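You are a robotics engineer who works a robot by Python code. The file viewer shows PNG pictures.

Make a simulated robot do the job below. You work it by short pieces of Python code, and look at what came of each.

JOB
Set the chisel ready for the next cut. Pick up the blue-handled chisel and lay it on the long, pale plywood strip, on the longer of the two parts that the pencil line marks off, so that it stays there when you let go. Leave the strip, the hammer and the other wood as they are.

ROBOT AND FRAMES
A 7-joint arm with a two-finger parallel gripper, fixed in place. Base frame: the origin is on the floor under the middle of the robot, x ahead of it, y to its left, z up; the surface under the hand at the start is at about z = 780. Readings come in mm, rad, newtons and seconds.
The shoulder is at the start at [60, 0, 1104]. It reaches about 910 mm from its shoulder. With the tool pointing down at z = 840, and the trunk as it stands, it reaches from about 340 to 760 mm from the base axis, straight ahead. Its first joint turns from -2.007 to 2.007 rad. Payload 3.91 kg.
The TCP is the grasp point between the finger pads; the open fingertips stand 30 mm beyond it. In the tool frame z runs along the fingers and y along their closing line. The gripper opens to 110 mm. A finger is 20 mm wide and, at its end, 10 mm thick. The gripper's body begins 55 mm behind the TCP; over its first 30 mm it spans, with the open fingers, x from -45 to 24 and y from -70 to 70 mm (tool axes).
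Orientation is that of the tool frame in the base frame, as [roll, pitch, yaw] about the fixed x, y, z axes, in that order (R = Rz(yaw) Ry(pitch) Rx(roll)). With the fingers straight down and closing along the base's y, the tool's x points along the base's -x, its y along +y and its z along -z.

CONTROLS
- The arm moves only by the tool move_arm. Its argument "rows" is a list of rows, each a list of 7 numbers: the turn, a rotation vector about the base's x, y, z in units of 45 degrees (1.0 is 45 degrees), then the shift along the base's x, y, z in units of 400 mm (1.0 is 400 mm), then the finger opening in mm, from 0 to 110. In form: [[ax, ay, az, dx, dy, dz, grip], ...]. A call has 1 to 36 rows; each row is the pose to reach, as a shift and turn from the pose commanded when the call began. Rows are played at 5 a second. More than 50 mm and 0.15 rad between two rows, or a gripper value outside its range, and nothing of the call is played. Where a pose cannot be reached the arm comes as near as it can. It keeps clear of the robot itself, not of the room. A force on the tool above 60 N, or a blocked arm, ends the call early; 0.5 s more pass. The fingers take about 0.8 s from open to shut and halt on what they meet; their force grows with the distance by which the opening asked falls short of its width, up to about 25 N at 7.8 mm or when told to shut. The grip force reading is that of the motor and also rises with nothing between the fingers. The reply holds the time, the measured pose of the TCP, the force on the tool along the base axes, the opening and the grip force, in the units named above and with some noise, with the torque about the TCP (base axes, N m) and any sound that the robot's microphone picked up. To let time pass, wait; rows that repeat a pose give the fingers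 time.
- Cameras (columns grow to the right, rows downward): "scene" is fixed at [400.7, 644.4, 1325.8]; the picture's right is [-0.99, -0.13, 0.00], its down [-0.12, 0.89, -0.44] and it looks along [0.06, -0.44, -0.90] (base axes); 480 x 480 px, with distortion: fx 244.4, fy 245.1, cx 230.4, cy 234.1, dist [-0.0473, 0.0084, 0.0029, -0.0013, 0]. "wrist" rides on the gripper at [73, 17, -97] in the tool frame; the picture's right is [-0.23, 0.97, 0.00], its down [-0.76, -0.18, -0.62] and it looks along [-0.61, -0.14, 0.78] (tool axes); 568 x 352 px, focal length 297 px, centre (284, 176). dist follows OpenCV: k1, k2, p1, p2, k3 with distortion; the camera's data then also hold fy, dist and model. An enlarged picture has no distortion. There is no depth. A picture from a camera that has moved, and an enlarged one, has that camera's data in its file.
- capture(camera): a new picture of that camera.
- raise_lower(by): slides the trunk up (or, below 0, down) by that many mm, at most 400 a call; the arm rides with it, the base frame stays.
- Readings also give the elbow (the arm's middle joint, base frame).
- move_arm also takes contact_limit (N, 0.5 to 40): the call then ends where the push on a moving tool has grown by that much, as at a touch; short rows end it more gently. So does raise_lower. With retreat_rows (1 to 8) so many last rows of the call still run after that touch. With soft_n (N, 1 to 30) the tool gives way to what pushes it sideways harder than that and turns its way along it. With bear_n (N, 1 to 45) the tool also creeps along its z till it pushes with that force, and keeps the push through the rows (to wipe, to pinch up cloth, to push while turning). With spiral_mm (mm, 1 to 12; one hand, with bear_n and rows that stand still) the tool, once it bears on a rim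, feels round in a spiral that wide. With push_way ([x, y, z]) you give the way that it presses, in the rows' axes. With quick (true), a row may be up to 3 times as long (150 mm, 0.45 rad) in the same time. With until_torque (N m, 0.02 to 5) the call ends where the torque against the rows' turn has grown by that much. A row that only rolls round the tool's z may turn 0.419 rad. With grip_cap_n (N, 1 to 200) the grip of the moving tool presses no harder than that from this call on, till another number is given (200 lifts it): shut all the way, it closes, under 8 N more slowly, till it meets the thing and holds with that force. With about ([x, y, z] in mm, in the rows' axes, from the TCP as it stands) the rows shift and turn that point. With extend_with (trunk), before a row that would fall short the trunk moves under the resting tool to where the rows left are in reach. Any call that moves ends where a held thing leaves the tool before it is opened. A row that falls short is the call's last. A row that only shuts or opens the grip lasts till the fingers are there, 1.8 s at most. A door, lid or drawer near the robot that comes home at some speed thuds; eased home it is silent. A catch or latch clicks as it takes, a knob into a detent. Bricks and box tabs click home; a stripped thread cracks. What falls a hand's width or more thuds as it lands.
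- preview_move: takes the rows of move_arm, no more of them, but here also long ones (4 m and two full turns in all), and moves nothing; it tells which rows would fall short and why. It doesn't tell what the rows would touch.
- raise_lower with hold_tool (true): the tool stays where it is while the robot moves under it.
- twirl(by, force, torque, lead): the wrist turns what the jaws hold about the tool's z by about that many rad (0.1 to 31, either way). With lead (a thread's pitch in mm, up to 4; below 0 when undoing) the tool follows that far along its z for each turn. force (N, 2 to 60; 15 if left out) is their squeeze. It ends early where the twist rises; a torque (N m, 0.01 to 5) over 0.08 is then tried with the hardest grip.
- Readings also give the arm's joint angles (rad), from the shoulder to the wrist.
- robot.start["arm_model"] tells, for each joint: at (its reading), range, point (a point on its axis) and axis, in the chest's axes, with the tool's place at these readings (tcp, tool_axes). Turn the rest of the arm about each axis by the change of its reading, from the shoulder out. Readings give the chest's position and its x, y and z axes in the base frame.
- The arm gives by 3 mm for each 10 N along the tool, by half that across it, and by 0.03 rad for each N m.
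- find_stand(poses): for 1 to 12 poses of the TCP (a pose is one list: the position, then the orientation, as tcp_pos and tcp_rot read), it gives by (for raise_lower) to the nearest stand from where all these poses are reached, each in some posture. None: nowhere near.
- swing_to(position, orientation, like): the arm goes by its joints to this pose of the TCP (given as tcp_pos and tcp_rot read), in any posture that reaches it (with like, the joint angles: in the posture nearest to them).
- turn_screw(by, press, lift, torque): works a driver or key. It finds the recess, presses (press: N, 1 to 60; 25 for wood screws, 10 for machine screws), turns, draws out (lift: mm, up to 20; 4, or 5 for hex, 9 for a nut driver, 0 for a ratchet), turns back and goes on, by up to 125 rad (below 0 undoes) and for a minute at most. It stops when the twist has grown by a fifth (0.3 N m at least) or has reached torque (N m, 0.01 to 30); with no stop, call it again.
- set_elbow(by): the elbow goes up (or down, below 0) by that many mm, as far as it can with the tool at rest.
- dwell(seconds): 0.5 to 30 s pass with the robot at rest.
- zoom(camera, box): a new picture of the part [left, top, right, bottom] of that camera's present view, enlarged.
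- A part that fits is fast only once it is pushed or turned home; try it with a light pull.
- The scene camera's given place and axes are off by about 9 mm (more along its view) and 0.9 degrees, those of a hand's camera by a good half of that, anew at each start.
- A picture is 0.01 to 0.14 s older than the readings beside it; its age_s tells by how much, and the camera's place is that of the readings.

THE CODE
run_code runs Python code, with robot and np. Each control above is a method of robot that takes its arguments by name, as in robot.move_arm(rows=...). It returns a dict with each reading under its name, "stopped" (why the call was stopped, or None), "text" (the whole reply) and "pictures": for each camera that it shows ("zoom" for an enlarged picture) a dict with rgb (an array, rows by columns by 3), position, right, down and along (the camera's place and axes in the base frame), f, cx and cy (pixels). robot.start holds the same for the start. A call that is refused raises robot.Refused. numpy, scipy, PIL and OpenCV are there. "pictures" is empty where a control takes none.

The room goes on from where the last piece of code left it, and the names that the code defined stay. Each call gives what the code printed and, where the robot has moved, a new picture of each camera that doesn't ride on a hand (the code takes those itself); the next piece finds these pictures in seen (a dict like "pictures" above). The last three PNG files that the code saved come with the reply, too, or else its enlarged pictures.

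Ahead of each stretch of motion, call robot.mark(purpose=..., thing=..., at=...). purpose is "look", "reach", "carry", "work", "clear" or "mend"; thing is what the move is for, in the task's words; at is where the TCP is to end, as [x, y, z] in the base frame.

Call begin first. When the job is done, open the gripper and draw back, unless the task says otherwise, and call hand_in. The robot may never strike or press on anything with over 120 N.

Request:
begin()

```text
The code runs in /workdir/runs/start0.
time_s: 0.0
tcp_pos: [308.8, 386.9, 1011.8]
tcp_rot: [-3.142, 0.0, 3.141]
wrist_force: [0.6, 0.6, -0.4]
ft_torque: [-0.01, 0.01, 0.02]
width: 109.9
finger_force: 0.1
joint angles: [-1.082, 0.517, -0.112, 1.895, 0.084, 0.733, 0.923]
elbow: [172.5, 195.4, 1422.3]
trunk travel left (down, up): [-689.0, 301.0]
chest position: [1.0, -0.7, 1104.3]
chest axes: [[1.0, 0.0004, -0.0001], [-0.0004, 1.0, -0.0001], [0.0001, 0.0001, 1.0]]
at 0 s; pictures: scene
```

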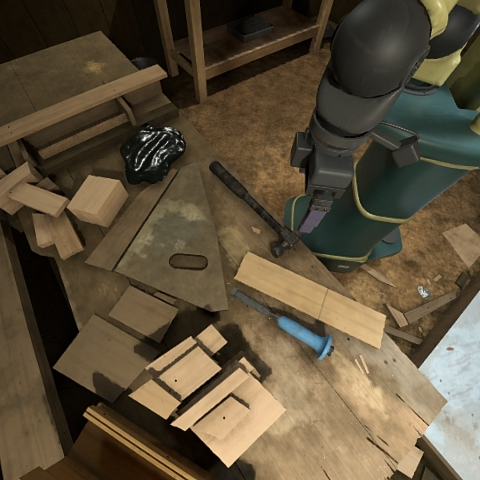

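```python
from PIL import Image
print(robot.start.keys())
for k,v in robot.start['pictures'].items():
    print(k,{a:b for a,b in v.items() if a!='rgb'})
z=robot.zoom(camera='scene',box=[220,220,400,400])
zp=z['pictures']['zoom']
print({a:b for a,b in zp.items() if a!='rgb'}, zp['rgb'].shape)
Image.fromarray(zp['rgb']).save('z1.png')
w=robot.capture(camera='wrist')
wp=w['pictures']['wrist']
print({a:b for a,b in wp.items() if a!='rgb'})
Image.fromarray(wp['rgb']).save('w1.png')
print(robot.start['arm_model'])
```

```text
dict_keys(['stopped', 'text', 'time_s', 'tcp_pos', 'tcp_rot', 'wrist_force', 'ft_torque', 'width', 'finger_force', 'joint angles', 'elbow', 'trunk travel left (down, up)', 'chest position', 'chest axes', 'pictures', 'arm_model'])
scene {'position': array([ 400.7,  644.4, 1325.8]), 'right': array([-0.9913, -0.1314,  0.    ]), 'down': array([-0.1179,  0.8896, -0.4412]), 'along': array([ 0.058 , -0.4374, -0.8974]), 'f': 244.4, 'cx': 230.4, 'cy': 234.1, 'fy': 245.1, 'dist': array([-0.0473,  0.0084,  0.0029, -0.0013,  0.    ]), 'model': 'radial', 'age_s': 0.082}
wrist {'position': array([ 235. ,  403.3, 1108.5]), 'right': array([2.272e-01, 9.739e-01, 7.000e-04]), 'down': array([ 0.762 , -0.1782,  0.6226]), 'along': array([ 0.6064, -0.141 , -0.7826]), 'f': 296.6, 'cx': 284.0, 'cy': 176.0, 'age_s': 0.023}
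{'position': array([ 400.7,  644.4, 1325.8]), 'right': array([-0.9913, -0.1314,  0.    ]), 'down': array([-0.1179,  0.8896, -0.4412]), 'along': array([ 0.058 , -0.4374, -0.8974]), 'f': 628.1, 'cx': 26.5, 'cy': 39.1, 'age_s': 0.082} (480, 480, 3)
{'position': array([ 235. ,  403.3, 1108.5]), 'right': array([2.272e-01, 9.739e-01, 7.000e-04]), 'down': array([ 0.762 , -0.1782,  0.6226]), 'along': array([ 0.6064, -0.141 , -0.7826]), 'f': 296.6, 'cx': 284.0, 'cy': 176.0, 'age_s': 0.023}
{'at': [-1.08298, 0.51732, -0.11188, 1.8949, 0.08308, 0.73391, 0.92363], 'range': [[-1.95477, 1.95477], [-0.31416, 2.70526], [-2.56563, 2.56563], [0.03491, 2.56563], [-2.86234, 2.86234], [-2.00713, 2.00713], [-3.00197, 3.00197]], 'point': [[59.9, -0.1, -99.8], [59.9, -0.1, 0.2], [86.9, 50.8, 101.5], [168.8, 196.2, 319.5], [223.2, 273.5, 270.5], [308.7, 386.8, 113.3], [308.7, 386.8, 43.3]], 'axis': [[0.0001, 0.0001, -1.0], [-0.8833, 0.4688, -0.0001], [0.2317, 0.4367, 0.8693], [-0.8323, 0.5515, -0.0552], [0.4035, 0.5347, -0.7425], [-0.7979, 0.6027, 0.0004], [-0.0002, 0.0004, -1.0]], 'slides': [False, False, False, False, False, False, False], 'tcp': [308.7, 386.8, -91.7], 'tool_axes': [[-1.0, -0.0003, 0.0002], [-0.0003, 1.0, 0.0004], [-0.0002, 0.0004, -1.0]]}
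at 0 s; pictures: z1.png, w1.png
```

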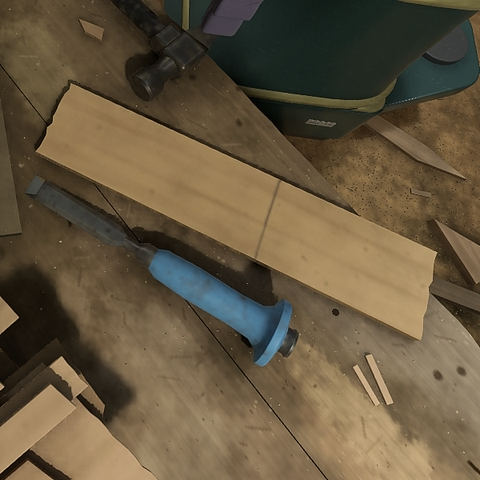

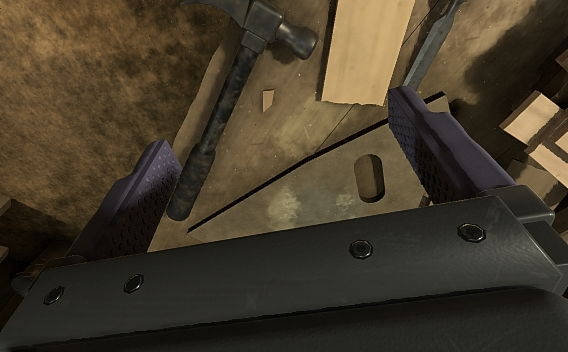

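```python
P={}
def Z(name,cam,box):
    z=robot.zoom(camera=cam,box=box)['pictures']['zoom']
    P[name]=z
    Image.fromarray(z['rgb']).resize((z['rgb'].shape[1]*2,z['rgb'].shape[0]*2),Image.LANCZOS).save(name+'.png')
    print(name,{a:b for a,b in z.items() if a in('f','cx','cy')},z['rgb'].shape)
    return z
P['z1']=zp;P['w1']=wp
Z('z2','scene',[265,295,345,375]);Z('z3','scene',[220,260,300,340]);Z('z4','wrist',[300,0,480,120])
def ray(p,u,v):
    d=p['along']+p['right']*(u-p['cx'])/p['f']+p['down']*(v-p['cy'])/p.get('fy',p['f'])
    return np.array(p['position']),d/np.linalg.norm(d)
def onz(p,u,v,z):
    o,d=ray(p,u,v);return o+d*(z-o[2])/d[2]
for n,(u,v) in dict(a=(71,84),b=(35,150),c=(437,253),d=(421,339),l1=(281,181),l2=(256,259),tip=(32,186),h0=(155,262),fl=(272,333),end=(293,345)).items():
    print(n,onz(zp,u,v,780).round(1),onz(zp,u,v,795).round(1))
```

```text
z2 {'f': 1420.2, 'cx': -202.1, 'cy': -353.1} (480, 480, 3)
z3 {'f': 1451.9, 'cx': 61.6, 'cy': -153.2} (480, 480, 3)
z4 {'f': 869.9, 'cx': -26.9, 'cy': 516.3} (352, 568, 3)
a [388.6 419.3 780. ] [388.9 425.5 795. ]
b [414.  486.5 780. ] [413.6 490.9 795. ]
c [ 72.5 529.6 780. ] [ 81.5 532.8 795. ]
d [ 94.9 597.5 780. ] [103.3 598.8 795. ]
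l1 [198.  485.8 780. ] [203.6 490.2 795. ]
l2 [221.4 554.1 780. ] [226.4 556.6 795. ]
tip [412.6 518.7 780. ] [412.2 522.1 795. ]
h0 [304.  567.5 780. ] [306.7 569.6 795. ]
fl [210.5 608.6 780. ] [215.7 609.5 795. ]
end [194.6 615.  780. ] [200.3 615.8 795. ]
at 0 s; pictures: z2.png, z3.png, z4.png
```

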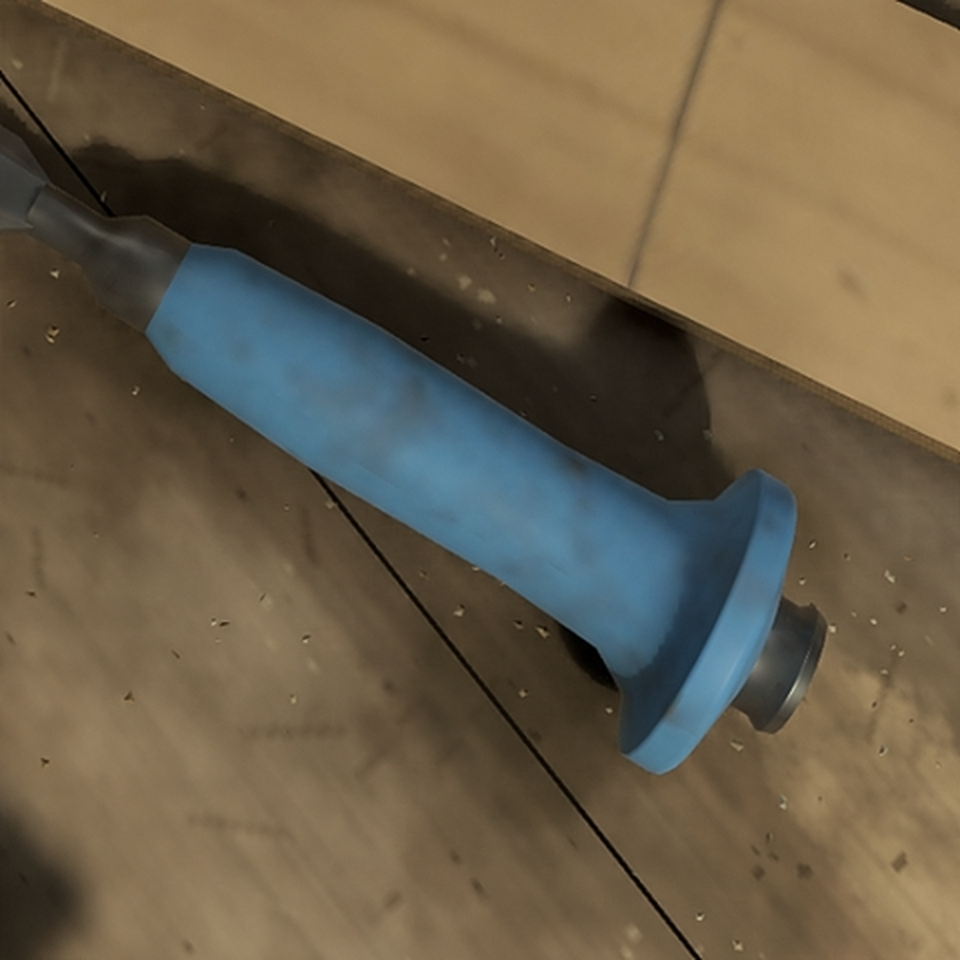

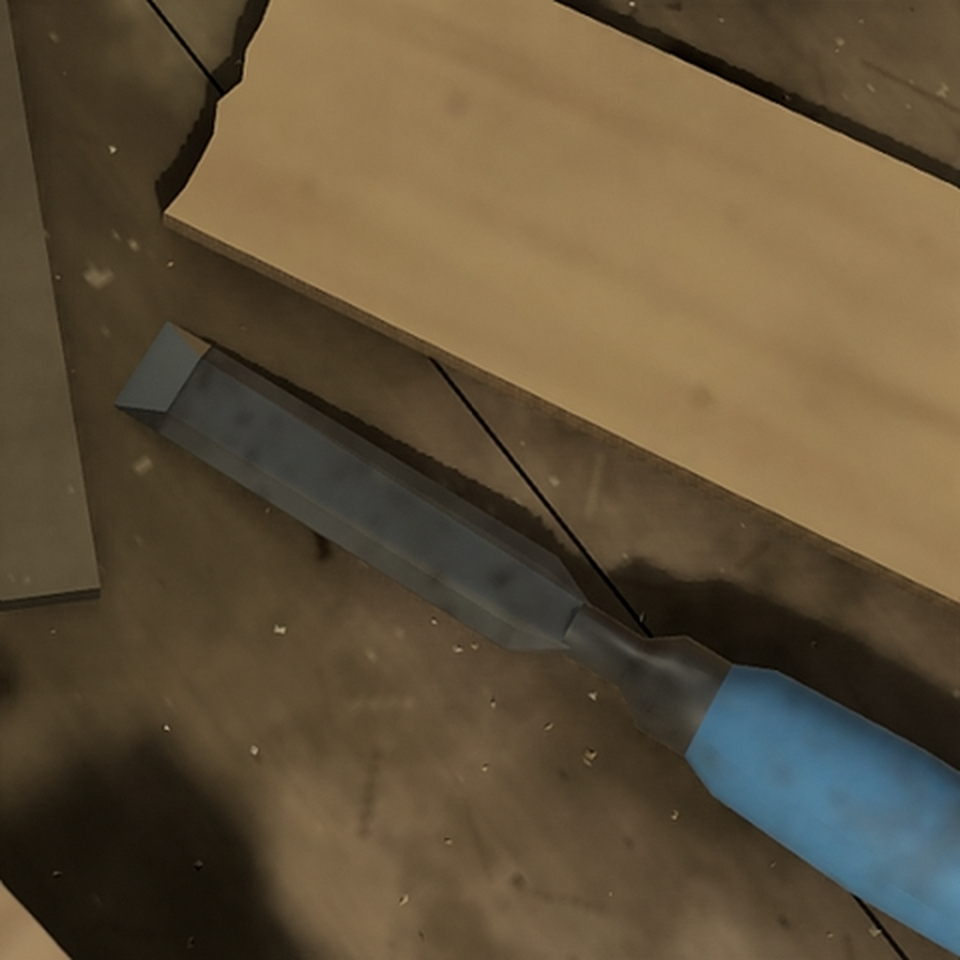

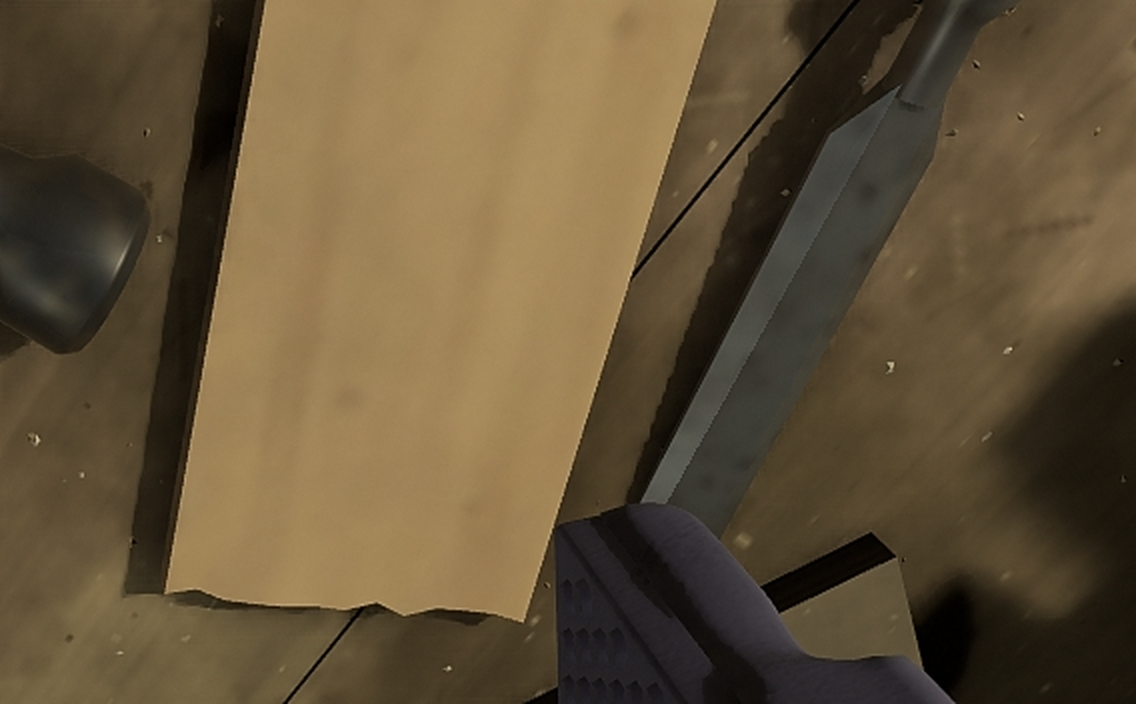

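```python
def R2(n,u,v): return ray(P[n],(u+.5)/2-.5,(v+.5)/2-.5)
def O2(n,u,v,z): return onz(P[n],(u+.5)/2-.5,(v+.5)/2-.5,z)
def tri(*rs):
    A=np.zeros((3,3));b=np.zeros(3)
    for o,d in rs:
        M=np.eye(3)-np.outer(d,d);A+=M;b+=M@o
    x=np.linalg.solve(A,b)
    return x.round(1),[round(float(np.linalg.norm(np.cross(x-o,d))),1) for o,d in rs]
pairs=dict(b=((163,212),(524,622)),grey=((99,589),(897,558)),neck=((583,603),(899,88)),s1=((279,629),(890,367)),s2=((143,465),(742,540)),s3=((166,728),(986,437)),s4=((254,750),(1008,350)),s5=((484,768),(1097,131)),s6=((491,702),(1021,117)),knot=((457,101),(347,398)),knot2=((700,397),(628,22)),notch=((218,98),(405,615)),notch2=((241,80),(372,603)))
for n,(a,b) in pairs.items(): print(n,*tri(R2('z3',*a),R2('z4',*b)))
Z('z5','scene',[220,230,300,310]);Z('z6','scene',[310,275,390,355]);Z('z7','wrist',[310,70,400,126])
```

```text
b [414.8 484.8 773.6] [1.2, 1.2]
grey [417.3 557.6 775.2] [0.7, 0.7]
neck [328.9 548.7 775.6] [0.3, 0.3]
s1 [383.3 558.3 761.8] [0.6, 0.6]
s2 [412.5 531.7 762.9] [0.9, 0.9]
s3 [402.  578.5 761.8] [0.6, 0.6]
s4 [385.3 580.3 761.6] [0.4, 0.4]
s5 [343.8 580.6 778.4] [1.0, 1.0]
s6 [341.6 569.4 773. ] [2.6, 2.6]
knot [360.3 453.8 772.2] [1.9, 1.9]
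knot2 [308.9 506.1 768.9] [1.2, 1.2]
notch [406.9 460.8 774.9] [1.2, 1.2]
notch2 [403.3 455.2 772.7] [1.9, 1.9]
z5 {'f': 1456.8, 'cx': 61.8, 'cy': 25.5} (480, 480, 3)
z6 {'f': 1392.8, 'cx': -457.0, 'cy': -228.5} (480, 480, 3)
z7 {'f': 1864.0, 'cx': -162.3, 'cy': 666.3} (352, 568, 3)
at 0 s; pictures: z5.png, z6.png, z7.png
```

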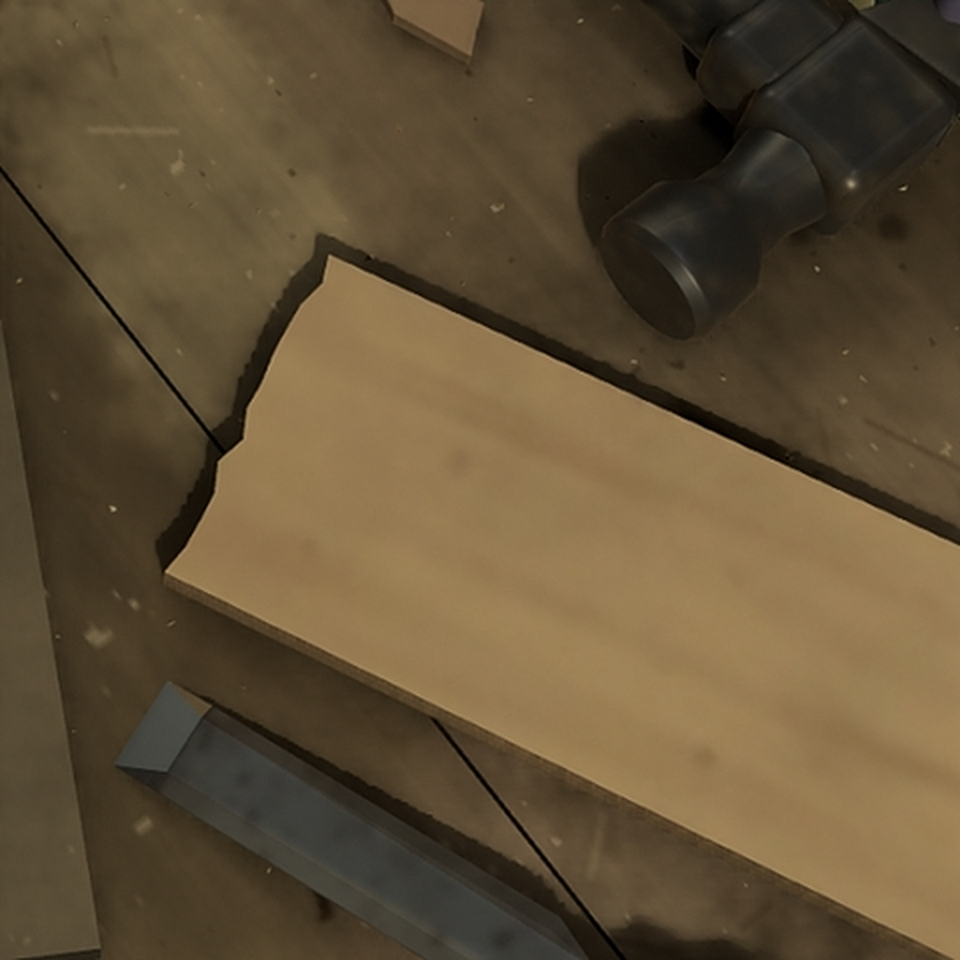

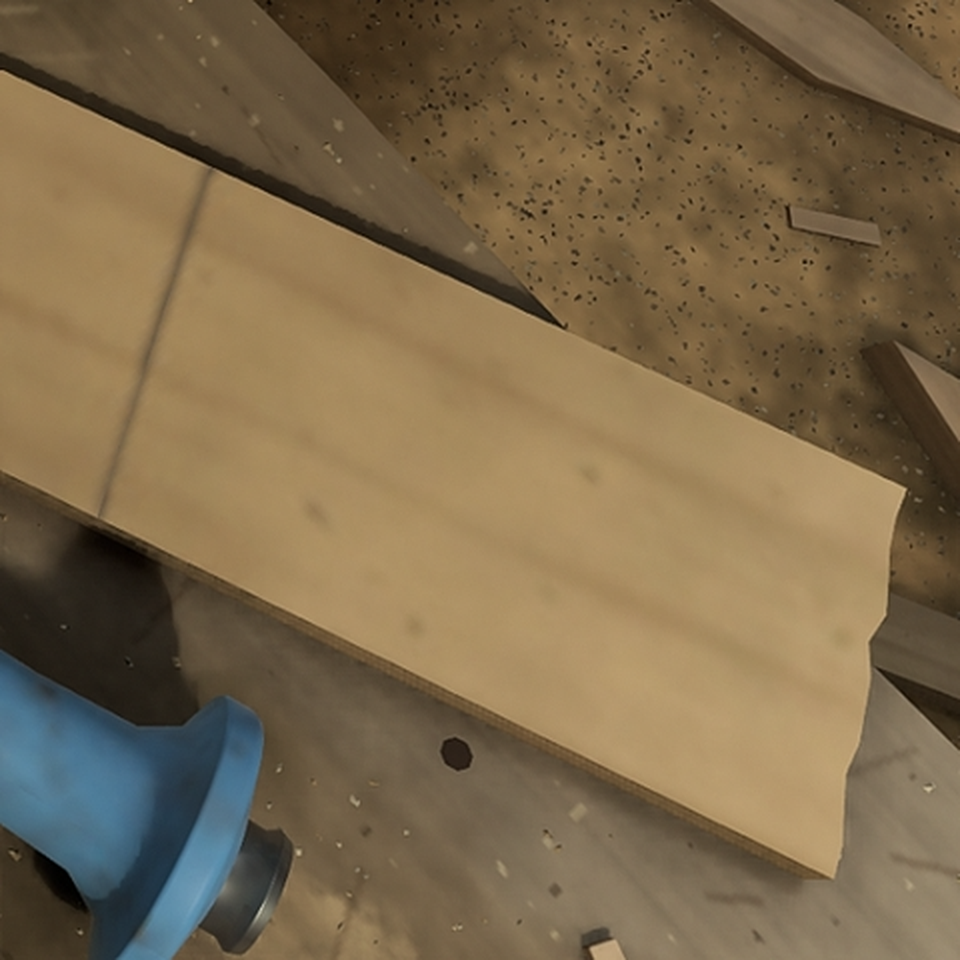

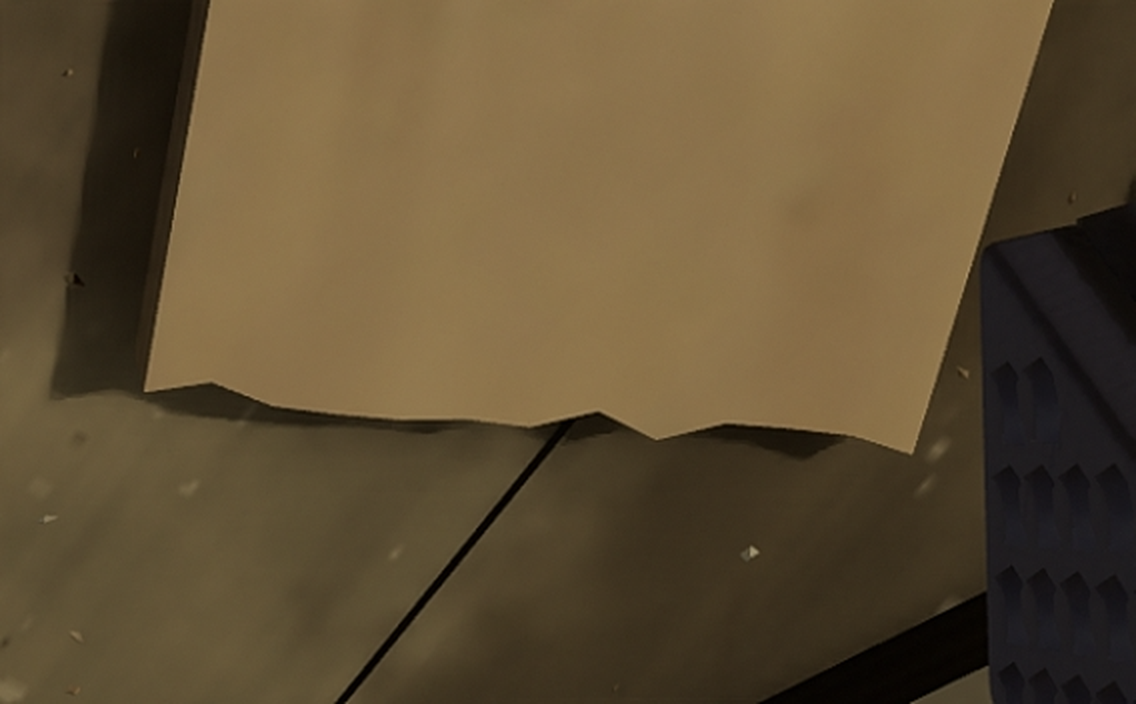

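```python
Z('z8','scene',[280,165,360,245]);Z('z9','wrist',[284,50,568,226]);Z('z10','wrist',[30,0,400,229])
from scipy.spatial.transform import Rotation as Rot
print(robot.preview_move(rows=[[0,0,-24/45,(275-308.8)/400,(583-386.9)/400,(890-1011.8)/400,60],[0,0,-24/45,(275-308.8)/400,(583-386.9)/400,(805-1011.8)/400,60],[0,0,-19/45,(285-308.8)/400,(495-386.9)/400,(815-1011.8)/400,60]])['text'])
```

```text
z8 {'f': 1420.2, 'cx': -289.1, 'cy': 413.5} (480, 480, 3)
z9 {'f': 593.1, 'cx': 0.0, 'cy': 252.0} (352, 568, 3)
z10 {'f': 455.2, 'cx': 389.9, 'cy': 270.2} (352, 568, 3)
every row is in reach
at 0 s; pictures: scene, z8.png, z9.png, z10.png
```

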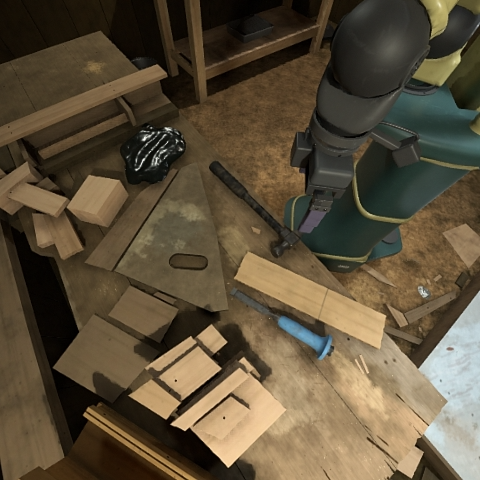

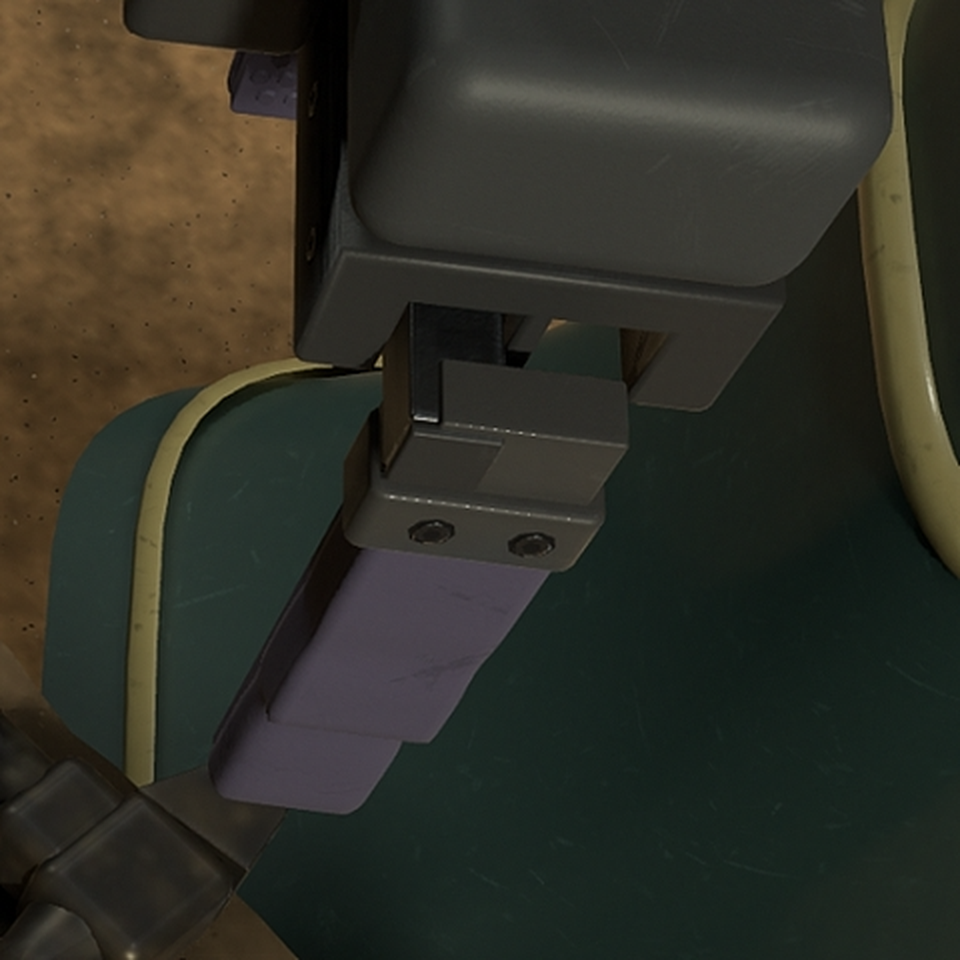

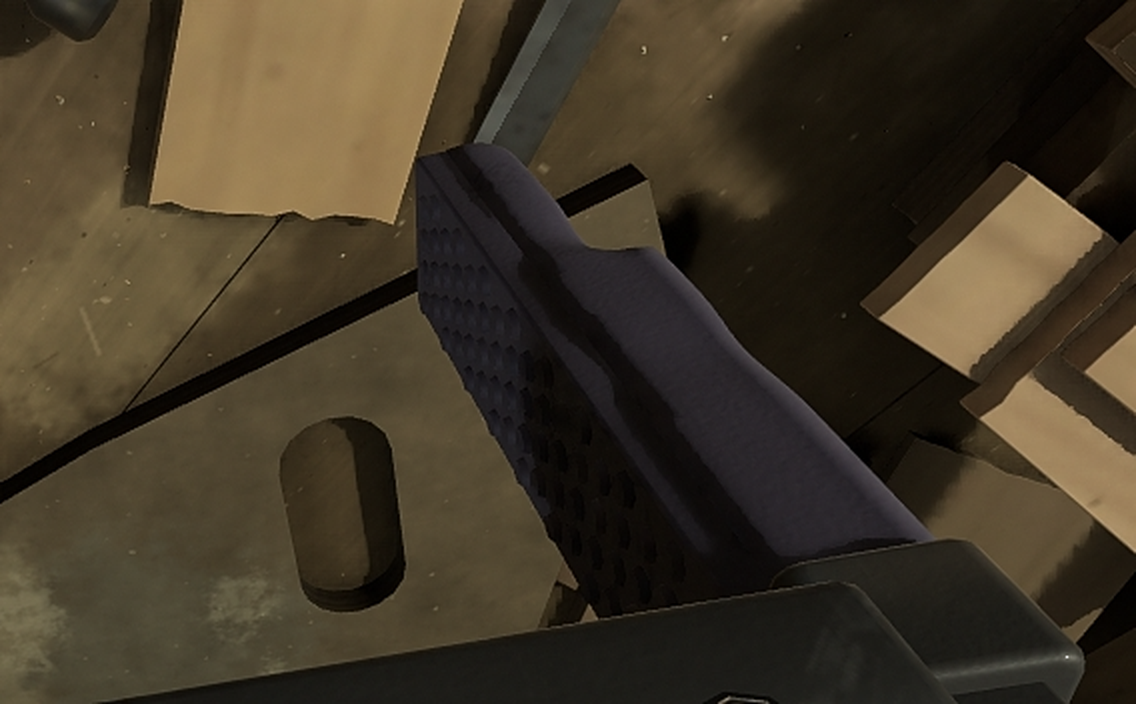

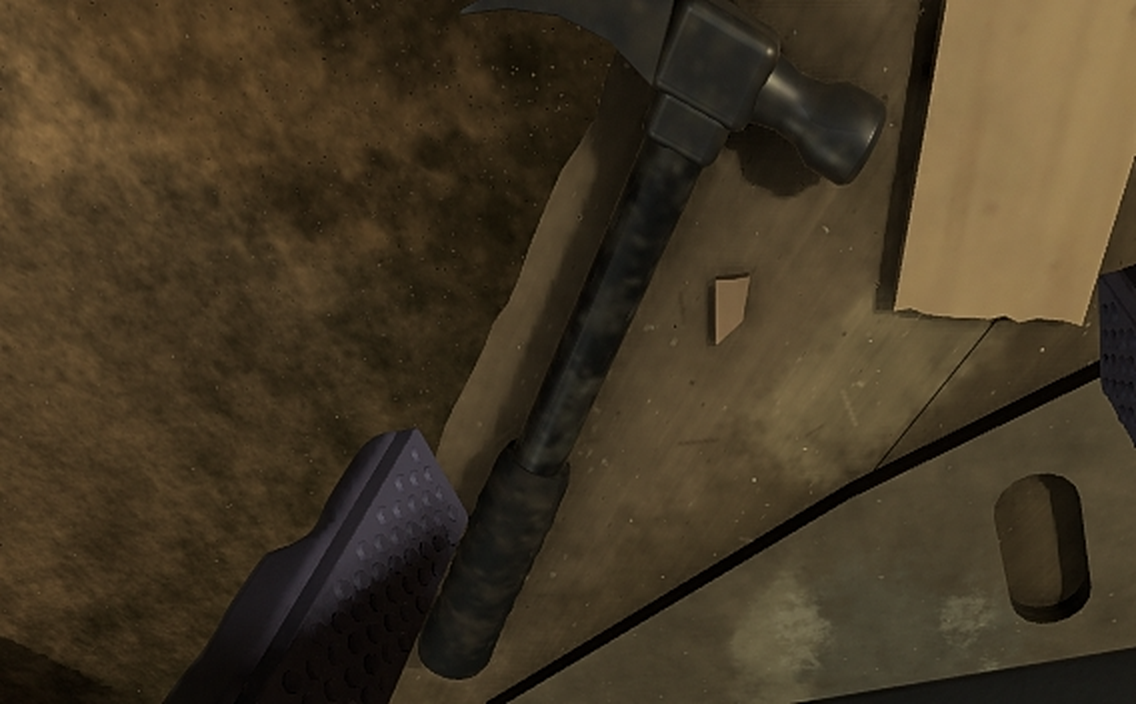

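```python
def proj(p,X):
    d=np.array(X,float)-p['position']
    return np.array([p['cx']+p['f']*(d@p['right'])/(d@p['along']),p['cy']+p.get('fy',p['f'])*(d@p['down'])/(d@p['along'])])
def P2(n,X): return ((proj(P[n],X)+.5)*2-.5).round(0)
T=np.array(robot.start['tcp_pos'])
for d in [(10,55,-30),(-10,55,-30),(10,65,-30),(-10,65,-30),(10,-55,-30),(-10,-55,-30)]:
    print(d,P2('z8',T+d),P2('z9',T+d),P2('z10',T+d))
zt=T[2]-30
print(O2('z8',215,797,zt)-T,O2('z8',355,814,zt)-T,O2('z8',232,111,zt)-T)
print(O2('z9',415,157,zt)-T,O2('z9',420,305,zt)-T,O2('z10',416,429,zt)-T,O2('z10',468,518,zt)-T)
```

```text
(10, 55, -30) [202. 692.] [465. 325.] [1136.  403.]
(-10, 55, -30) [349. 709.] [466. 172.] [1138.  285.]
(10, 65, -30) [202. 756.] [550. 308.] [1202.  390.]
(-10, 65, -30) [349. 773.] [560. 152.] [1209.  270.]
(10, -55, -30) [210.  76.] [-374.  487.] [493. 528.]
(-10, -55, -30) [341.  89.] [-442.  364.] [441. 433.]
[  8.12709455  71.12884639 -30.        ] [-10.67031177  71.23581178 -30.        ] [  6.63591657 -48.4971321  -30.        ]
[-13.05186648  49.43191665 -30.        ] [  5.98426556  49.73533313 -30.        ] [-11.61136284 -58.61207102 -30.        ] [  7.01103423 -58.27126351 -30.        ]
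at 0 s; pictures: none, as the robot has not moved
```

```python
from scipy.optimize import least_squares
camof={n:('w' if abs(P[n]['position'][2]-1325.8)>1 else 's') for n in P}
def corr(n,c):
    p=P[n];k=c[:6] if abs(p['position'][2]-1325.8)<1 else c[6:12]
    A=np.stack([p['right'],p['down'],p['along']],1)
    A2=A@Rot.from_rotvec(np.radians(k[3:6])).as_matrix()
    q=dict(f=p['f'],cx=p['cx'],cy=p['cy'],position=p['position']+A@k[:3],right=A2[:,0],down=A2[:,1],along=A2[:,2]);return q
def pr(n,c,X): return (proj(corr(n,c),X)+.5)*2-.5
known=[(T+(9.5,64,-29),'z8',(215,797)),(T+(-9.5,64,-29),'z8',(355,814)),(T+(9.5,-55,-30),'z8',(232,111)),
 (T+(-9.5,55,-30),'z9',(415,157)),(T+(9.5,55,-30),'z9',(420,305)),(T+(-9.5,-55,-30),'z10',(416,429)),(T+(9.5,-55,-30),'z10',(468,518))]
pts={'b':('S',[('z3',(163,212)),('z4',(524,622))]),'a':('S',[('z5',(328,255)),('z7',(144,392))]),
'notch':('S',[('z3',(218,98)),('z4',(405,615))]),'notch2':('S',[('z3',(241,80)),('z4',(372,603))]),
'grey':(None,[('z3',(99,589)),('z4',(897,558))]),
's1':('T',[('z3',(279,629)),('z4',(890,367))]),'s2':('T',[('z3',(143,465)),('z4',(742,540))]),'s3':('T',[('z3',(166,728)),('z4',(986,437))]),'s4':('T',[('z3',(254,750)),('z4',(1008,350))]),
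's7':('T',[('z5',(112,509)),('z7',(750,552))]),'s8':('T',[('z5',(497,207)),('z10',(826,229))])}
def BA():
    names=list(pts)
    x0=np.concatenate([np.zeros(12),[775,784]]+[tri(*[R2(n,*uv) for n,uv in pts[k][1]])[0] for k in names])
    def res(x):
        c=x[:12];r=list(c/np.array([5,5,8,.5,.5,.5,3,3,4,.3,.3,.3]));r.append((x[12]-780)/8)
        for X,n,uv in known:
            s=P[n]['f']*2/np.linalg.norm(X-P[n]['position']);r+=list((pr(n,c,X)-uv)/s/1.0)
        for i,k in enumerate(names):
            X=x[14+3*i:17+3*i]
            for n,uv in pts[k][1]:
                s=P[n]['f']*2/np.linalg.norm(X-P[n]['position']);r+=list((pr(n,c,X)-uv)/s/0.5)
            if pts[k][0]=='T': r.append((X[2]-x[12]-.3)/.4)
            if pts[k][0]=='S': r.append((X[2]-x[13])/.2)
        return np.array(r)
    s=least_squares(res,x0,loss='soft_l1');cov=np.linalg.inv(s.jac.T@s.jac)
    print('cam',s.x[:12].round(2),'planes',s.x[12:14].round(1),np.sqrt(np.diag(cov))[12:17].round(1),'cost',round(s.cost,1),'max',np.abs(s.fun).max().round(1))
    for i,k in enumerate(names): print(k,s.x[14+3*i:17+3*i].round(1))
    return s.x[:12],s.x[12],s.x[13]
C,ZT,ZS=BA()
def OC(n,u,v,z): return onz(corr(n,C),(u+.5)/2-.5,(v+.5)/2-.5,z).round(1)
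def RC(n,u,v): return ray(corr(n,C),(u+.5)/2-.5,(v+.5)/2-.5)
print('tip',OC('z3',168,321,ZT),OC('z3',115,405,ZT))
print('hfront',OC('z2',191,244,ZT+16),OC('z2',146,331,ZT+16))
print('hmid',OC('z2',400,340,ZT+21),OC('z2',325,477,ZT+21))
print('flange',OC('z2',775,477,ZT+29),OC('z2',640,765,ZT+29))
print('cap',OC('z2',820,608,ZT+31),OC('z2',768,732,ZT+31))
print('line',OC('z6',211,169,ZS),OC('z6',101,516,ZS),'end',OC('z6',906,489,ZS),OC('z6',835,877,ZS))
```

```text
cam [-0.03 -5.79  4.91 -0.2   0.09 -1.08  4.75  1.48 -1.47 -0.17 -0.03  0.31] planes [780.3 789.9] [3.8 3.5 2.  1.3 3.5] cost 6.6 max 2.2
b [411.5 485.2 789.9]
a [388.7 416.9 789.9]
notch [404.3 462.  789.9]
notch2 [400.4 456.7 789.9]
grey [413.2 555.1 792.5]
s1 [380.2 555.4 780.6]
s2 [408.7 530.2 780.6]
s3 [398.2 574.8 780.6]
s4 [382.  576.5 780.6]
s7 [423.4 471.8 780.6]
s8 [355.8 397.7 780.6]
tip [407.9 503.  780.3] [415.5 520.1 780.3]
hfront [302.2 551.9 796.3] [309.2 567.8 796.3]
hmid [266.2 563.3 801.3] [278.3 587.5 801.3]
flange [205.2 577.  809.3] [228.2 623.9 809.3]
cap [199.2 596.4 811.3] [208.3 616.1 811.3]
line [200.6 478.7 789.9] [222.4 546.4 789.9] end [ 75.3 519.5 789.9] [ 96.4 587.8 789.9]
at 0 s; pictures: none, as the robot has not moved
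```

```python
cmd=dict(p=np.array(robot.start['tcp_pos'],float),R=Rot.from_euler('xyz',robot.start['tcp_rot']),g=110.)
Rdown=Rot.from_euler('xyz',[np.pi,0,np.pi])
def Ry(deg): return Rot.from_euler('z',deg,degrees=True)*Rdown
def row(p,R,g): return list((R*cmd['R'].inv()).as_rotvec()/(np.pi/4))+list((np.array(p)-cmd['p'])/400)+[float(g)]
def show(r): print({k:r[k] for k in r if k not in('text','pictures','chest axes','chest position','trunk travel left (down, up)')})
def line(p,R,g,n,ease=True,**kw):
    p=np.array(p,float);rv=(R*cmd['R'].inv()).as_rotvec();rows=[]
    for i in range(1,n+1):
        t=i/n;s=t*t*(3-2*t) if ease else t
        rows.append(row(cmd['p']+(p-cmd['p'])*s,Rot.from_rotvec(rv*s)*cmd['R'],cmd['g']+(g-cmd['g'])*s))
    r=robot.move_arm(rows=rows,**kw);cmd.update(p=p,R=R,g=g);show(r);return r
robot.mark(purpose='reach',thing='blue-handled chisel',at=[277,573,815])
r=line([277,573,872],Ry(-24.5),58,11)
print(r['pictures'].keys())
P['w2']=robot.capture(camera='wrist')['pictures']['wrist']
Image.fromarray(P['w2']['rgb']).resize((1136,704),Image.LANCZOS).save('w2.png')
Z('z11','wrist',[120,70,404,246]);Z('z12','scene',[255,285,355,385])
T2=np.array(r['tcp_pos']);RT2=Rot.from_euler('xyz',r['tcp_rot']);W2=r['width']
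```

```text
{'stopped': None, 'time_s': 2.6, 'tcp_pos': [277.3, 573.1, 871.6], 'tcp_rot': [3.139, 0.002, 2.716], 'wrist_force': [-0.9, -0.3, 0.9], 'ft_torque': [0.0, 0.01, 0.0], 'width': 58.9, 'finger_force': 0.0, 'joint angles': [-1.311, 1.073, -0.197, 1.248, 0.229, 0.843, 1.489], 'elbow': [158.4, 344.6, 1257.3], "joints allow a turn about the tool's z of": [1.92, -5.236]}
dict_keys([])
z11 {'f': 593.1, 'cx': 328.0, 'cy': 212.0} (352, 568, 3)
z12 {'f': 1133.9, 'cx': -114.4, 'cy': -235.1} (480, 480, 3)
at 3 s; pictures: scene, w2.png, z11.png, z12.png
```

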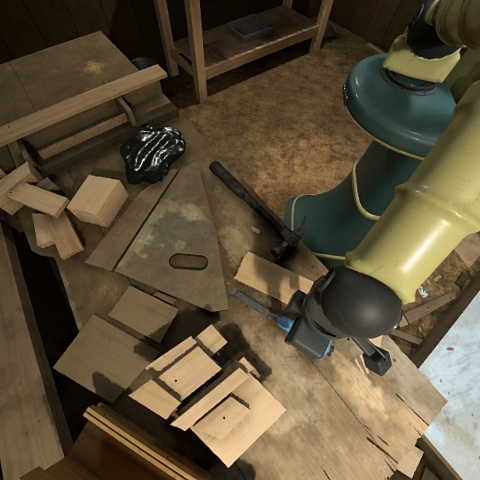

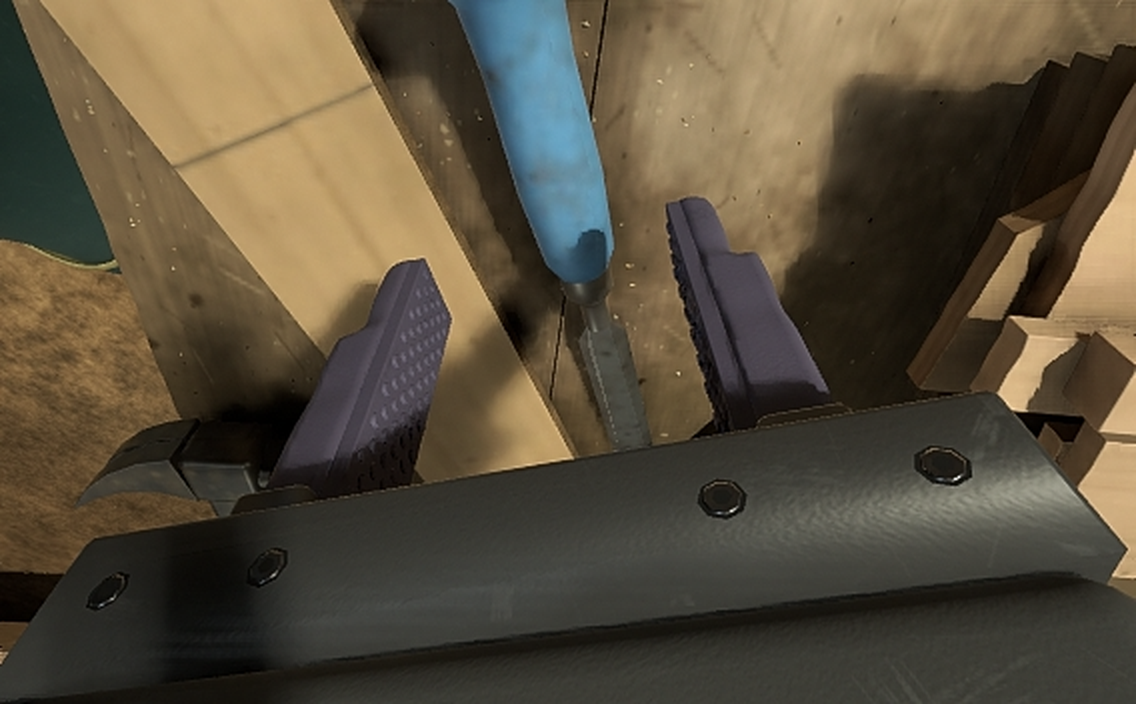

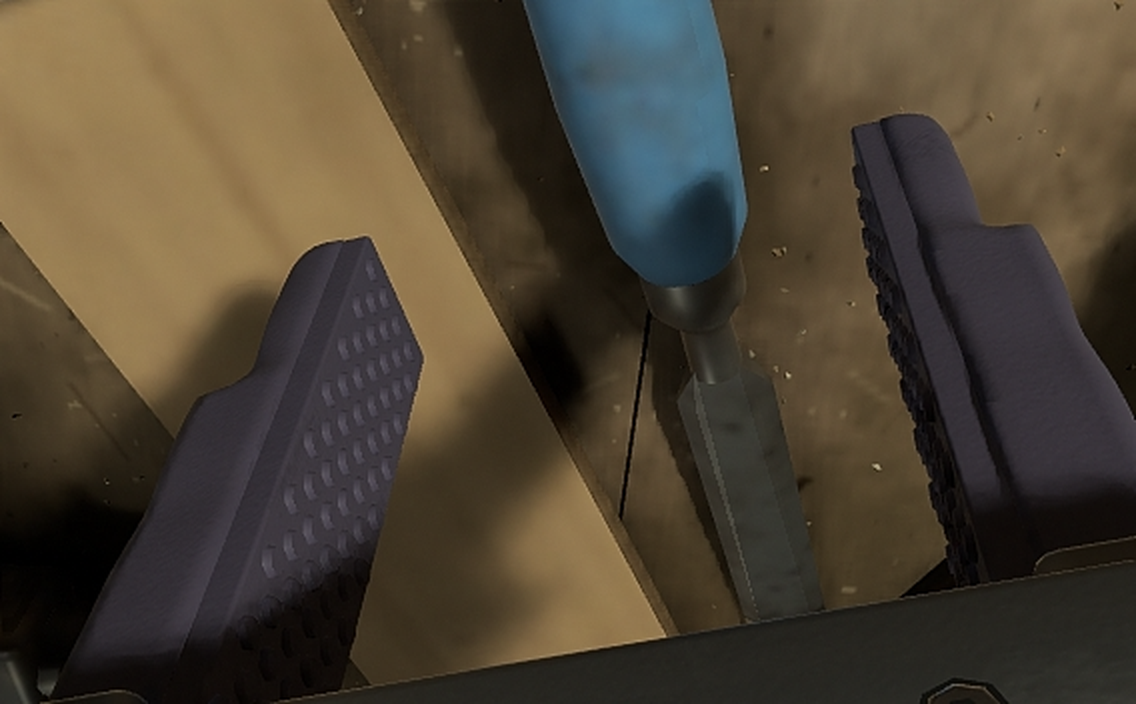

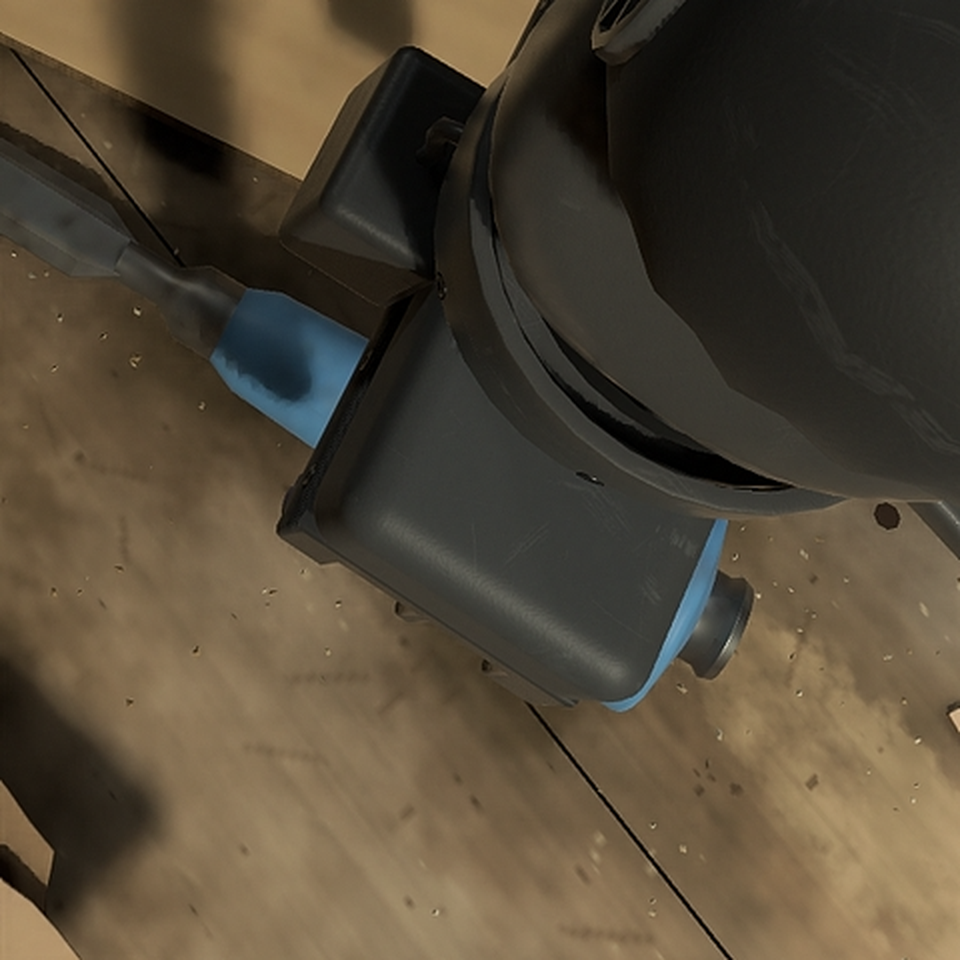

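```python
pts['s1'][1].append(('z11',(877,467)))
pts['s2'][1].append(('z11',(848,590)))
pts['s9']=('T',[('z2',(53,332)),('z11',(779,252))])
pts['s10']=('T',[('z2',(135,390)),('z11',(764,169))])
pts['l1']=('S',[('z6',(211,169)),('w2',(174,166))])
pts['l2']=('S',[('z6',(101,516)),('w2',(372,85))])
pts['s11']=('T',[('z2',(293,699)),('w2',(661,81))])
pts['s12']=('T',[('z2',(277,640)),('w2',(665,91))])
del pts['s12'],pts['s11']
h=W2/2
known+= [(T2+RT2.apply((9.5,h,30)),'z11',(852,128)),(T2+RT2.apply((9.5,-h,30)),'z11',(369,236)),(T2+RT2.apply((-9.5,-h,30)),'z11',(424,359))]
C,ZT,ZS=BA()
print('tip',OC('z3',168,321,ZT),OC('z3',115,405,ZT))
print('hfront',OC('z2',191,244,ZT+16),OC('z2',146,331,ZT+16))
print('hmid',OC('z2',400,340,ZT+20),OC('z2',325,477,ZT+20))
print('flange',OC('z2',775,477,ZT+26),OC('z2',640,765,ZT+26))
print('cap',OC('z2',820,608,ZT+28),OC('z2',768,732,ZT+28))
def mid(n,a,b,z):
    o,d1=RC(n,*a);o,d2=RC(n,*b);d=d1+d2;X=o+d*(z-o[2])/d[2]
    return X.round(1),round(2*np.linalg.norm(X-o)*np.sin(np.arccos(d1@d2)/2),1),RT2.inv().apply(X-T2).round(1)
print(mid('w2',(480,75),(572,50),ZT+22));print(mid('z11',(556,108),(726,65),ZT+19));print(mid('z11',(612,243),(748,208),ZT+16));print(mid('z11',(745,622),(823,608),ZT+3))
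```

```text
cam [-0.27 -8.32  0.84 -0.46 -0.09 -0.54  4.15  0.34 -1.58 -0.43  0.01  0.73] planes [777.8 787.6] [1.3 1.3 0.8 0.8 1.3] cost 11.6 max 2.4
b [414.2 485.9 787.6]
a [390.7 417.1 787.6]
notch [406.8 462.5 787.6]
notch2 [402.8 457.1 787.5]
grey [416.4 556.5 790.2]
s1 [383.1 557.1 778.1]
s2 [411.8 531.5 778.1]
s3 [401.5 576.6 778.1]
s4 [385.1 578.4 778.1]
s7 [426.2 472.3 778.2]
s8 [357.4 398.  778.2]
s9 [325.6 570.8 778.2]
s10 [310.  578.5 778.1]
l1 [201.2 481.2 787.5]
l2 [223.7 549.2 787.6]
tip [410.8 503.9 777.8] [418.6 521.1 777.8]
hfront [304.1 554.1 793.8] [311.3 570.1 793.8]
hmid [267.5 565.8 797.8] [279.9 590.1 797.8]
flange [205.1 579.8 803.8] [228.7 627.4 803.8]
cap [199.1 599.5 805.8] [208.4 619.5 805.8]
(array([245.2, 590.4, 799.8]), np.float64(25.2), array([36.5,  2.3, 71.7]))
(array([278.2, 575.8, 796.8]), np.float64(26.8), array([ 0.5,  2.6, 74.8]))
(array([302.5, 564.9, 793.8]), np.float64(23.7), array([-26.1,   2.7,  77.8]))
(array([407. , 516.3, 780.8]), np.float64(18.7), array([-141.4,    1.6,   91. ]))
at 3 s; pictures: none, as the robot has not moved
```

```python
robot.mark(purpose='reach',thing='blue-handled chisel',at=[281,574.5,814])
pg=np.array([281,574.5,814.]);p0=cmd['p'].copy();rows=[]
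n=7
for i in range(1,n+1):
    t=i/n;s=t*t*(3-2*t);rows.append(row(p0+(pg-p0)*s,cmd['R'],46))
r=robot.move_arm(rows=rows);cmd.update(p=pg,g=46.);show(r)
if r['stopped'] is None and np.linalg.norm(r['wrist_force'])<5:
    r=robot.move_arm(rows=[[0,0,0,0,0,0,0]]);cmd['g']=0.;show(r)
TG=np.array(r['tcp_pos']);RG=Rot.from_euler('xyz',r['tcp_rot'])
def W(n):
    P[n]=robot.capture(camera='wrist')['pictures']['wrist']
    Image.fromarray(P[n]['rgb']).resize((1136,704),Image.LANCZOS).save(n+'.png')
W('w3');Z('z13','scene',[220,260,300,340]);
```

```text
{'stopped': None, 'time_s': 4.5, 'tcp_pos': [278.0, 576.2, 814.2], 'tcp_rot': [3.141, 0.003, 2.721], 'wrist_force': [0.2, 0.4, 0.4], 'ft_torque': [0.01, 0.0, 0.03], 'width': 46.1, 'finger_force': 0.1, 'joint angles': [-1.3, 1.185, -0.182, 1.197, 0.237, 0.78, 1.48], 'elbow': [166.5, 360.7, 1214.9], "joints allow a turn about the tool's z of": [1.92, -5.236]}
{'stopped': None, 'time_s': 5.6, 'tcp_pos': [283.2, 573.9, 814.0], 'tcp_rot': [-3.141, 0.001, 2.711], 'wrist_force': [0.3, -0.5, 0.6], 'mean force': [0.03, -0.08, -0.19], 'ft_torque': [0.01, -0.02, 0.0], 'width': 25.2, 'finger_force': 24.7, 'joint angles': [-1.297, 1.185, -0.183, 1.197, 0.239, 0.78, 1.482], 'elbow': [167.3, 359.8, 1216.4], "joints allow a turn about the tool's z of": [1.92, -5.236]}
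z13 {'f': 1451.9, 'cx': 61.6, 'cy': -153.2} (480, 480, 3)
at 6 s; pictures: scene, w3.png, z13.png
```

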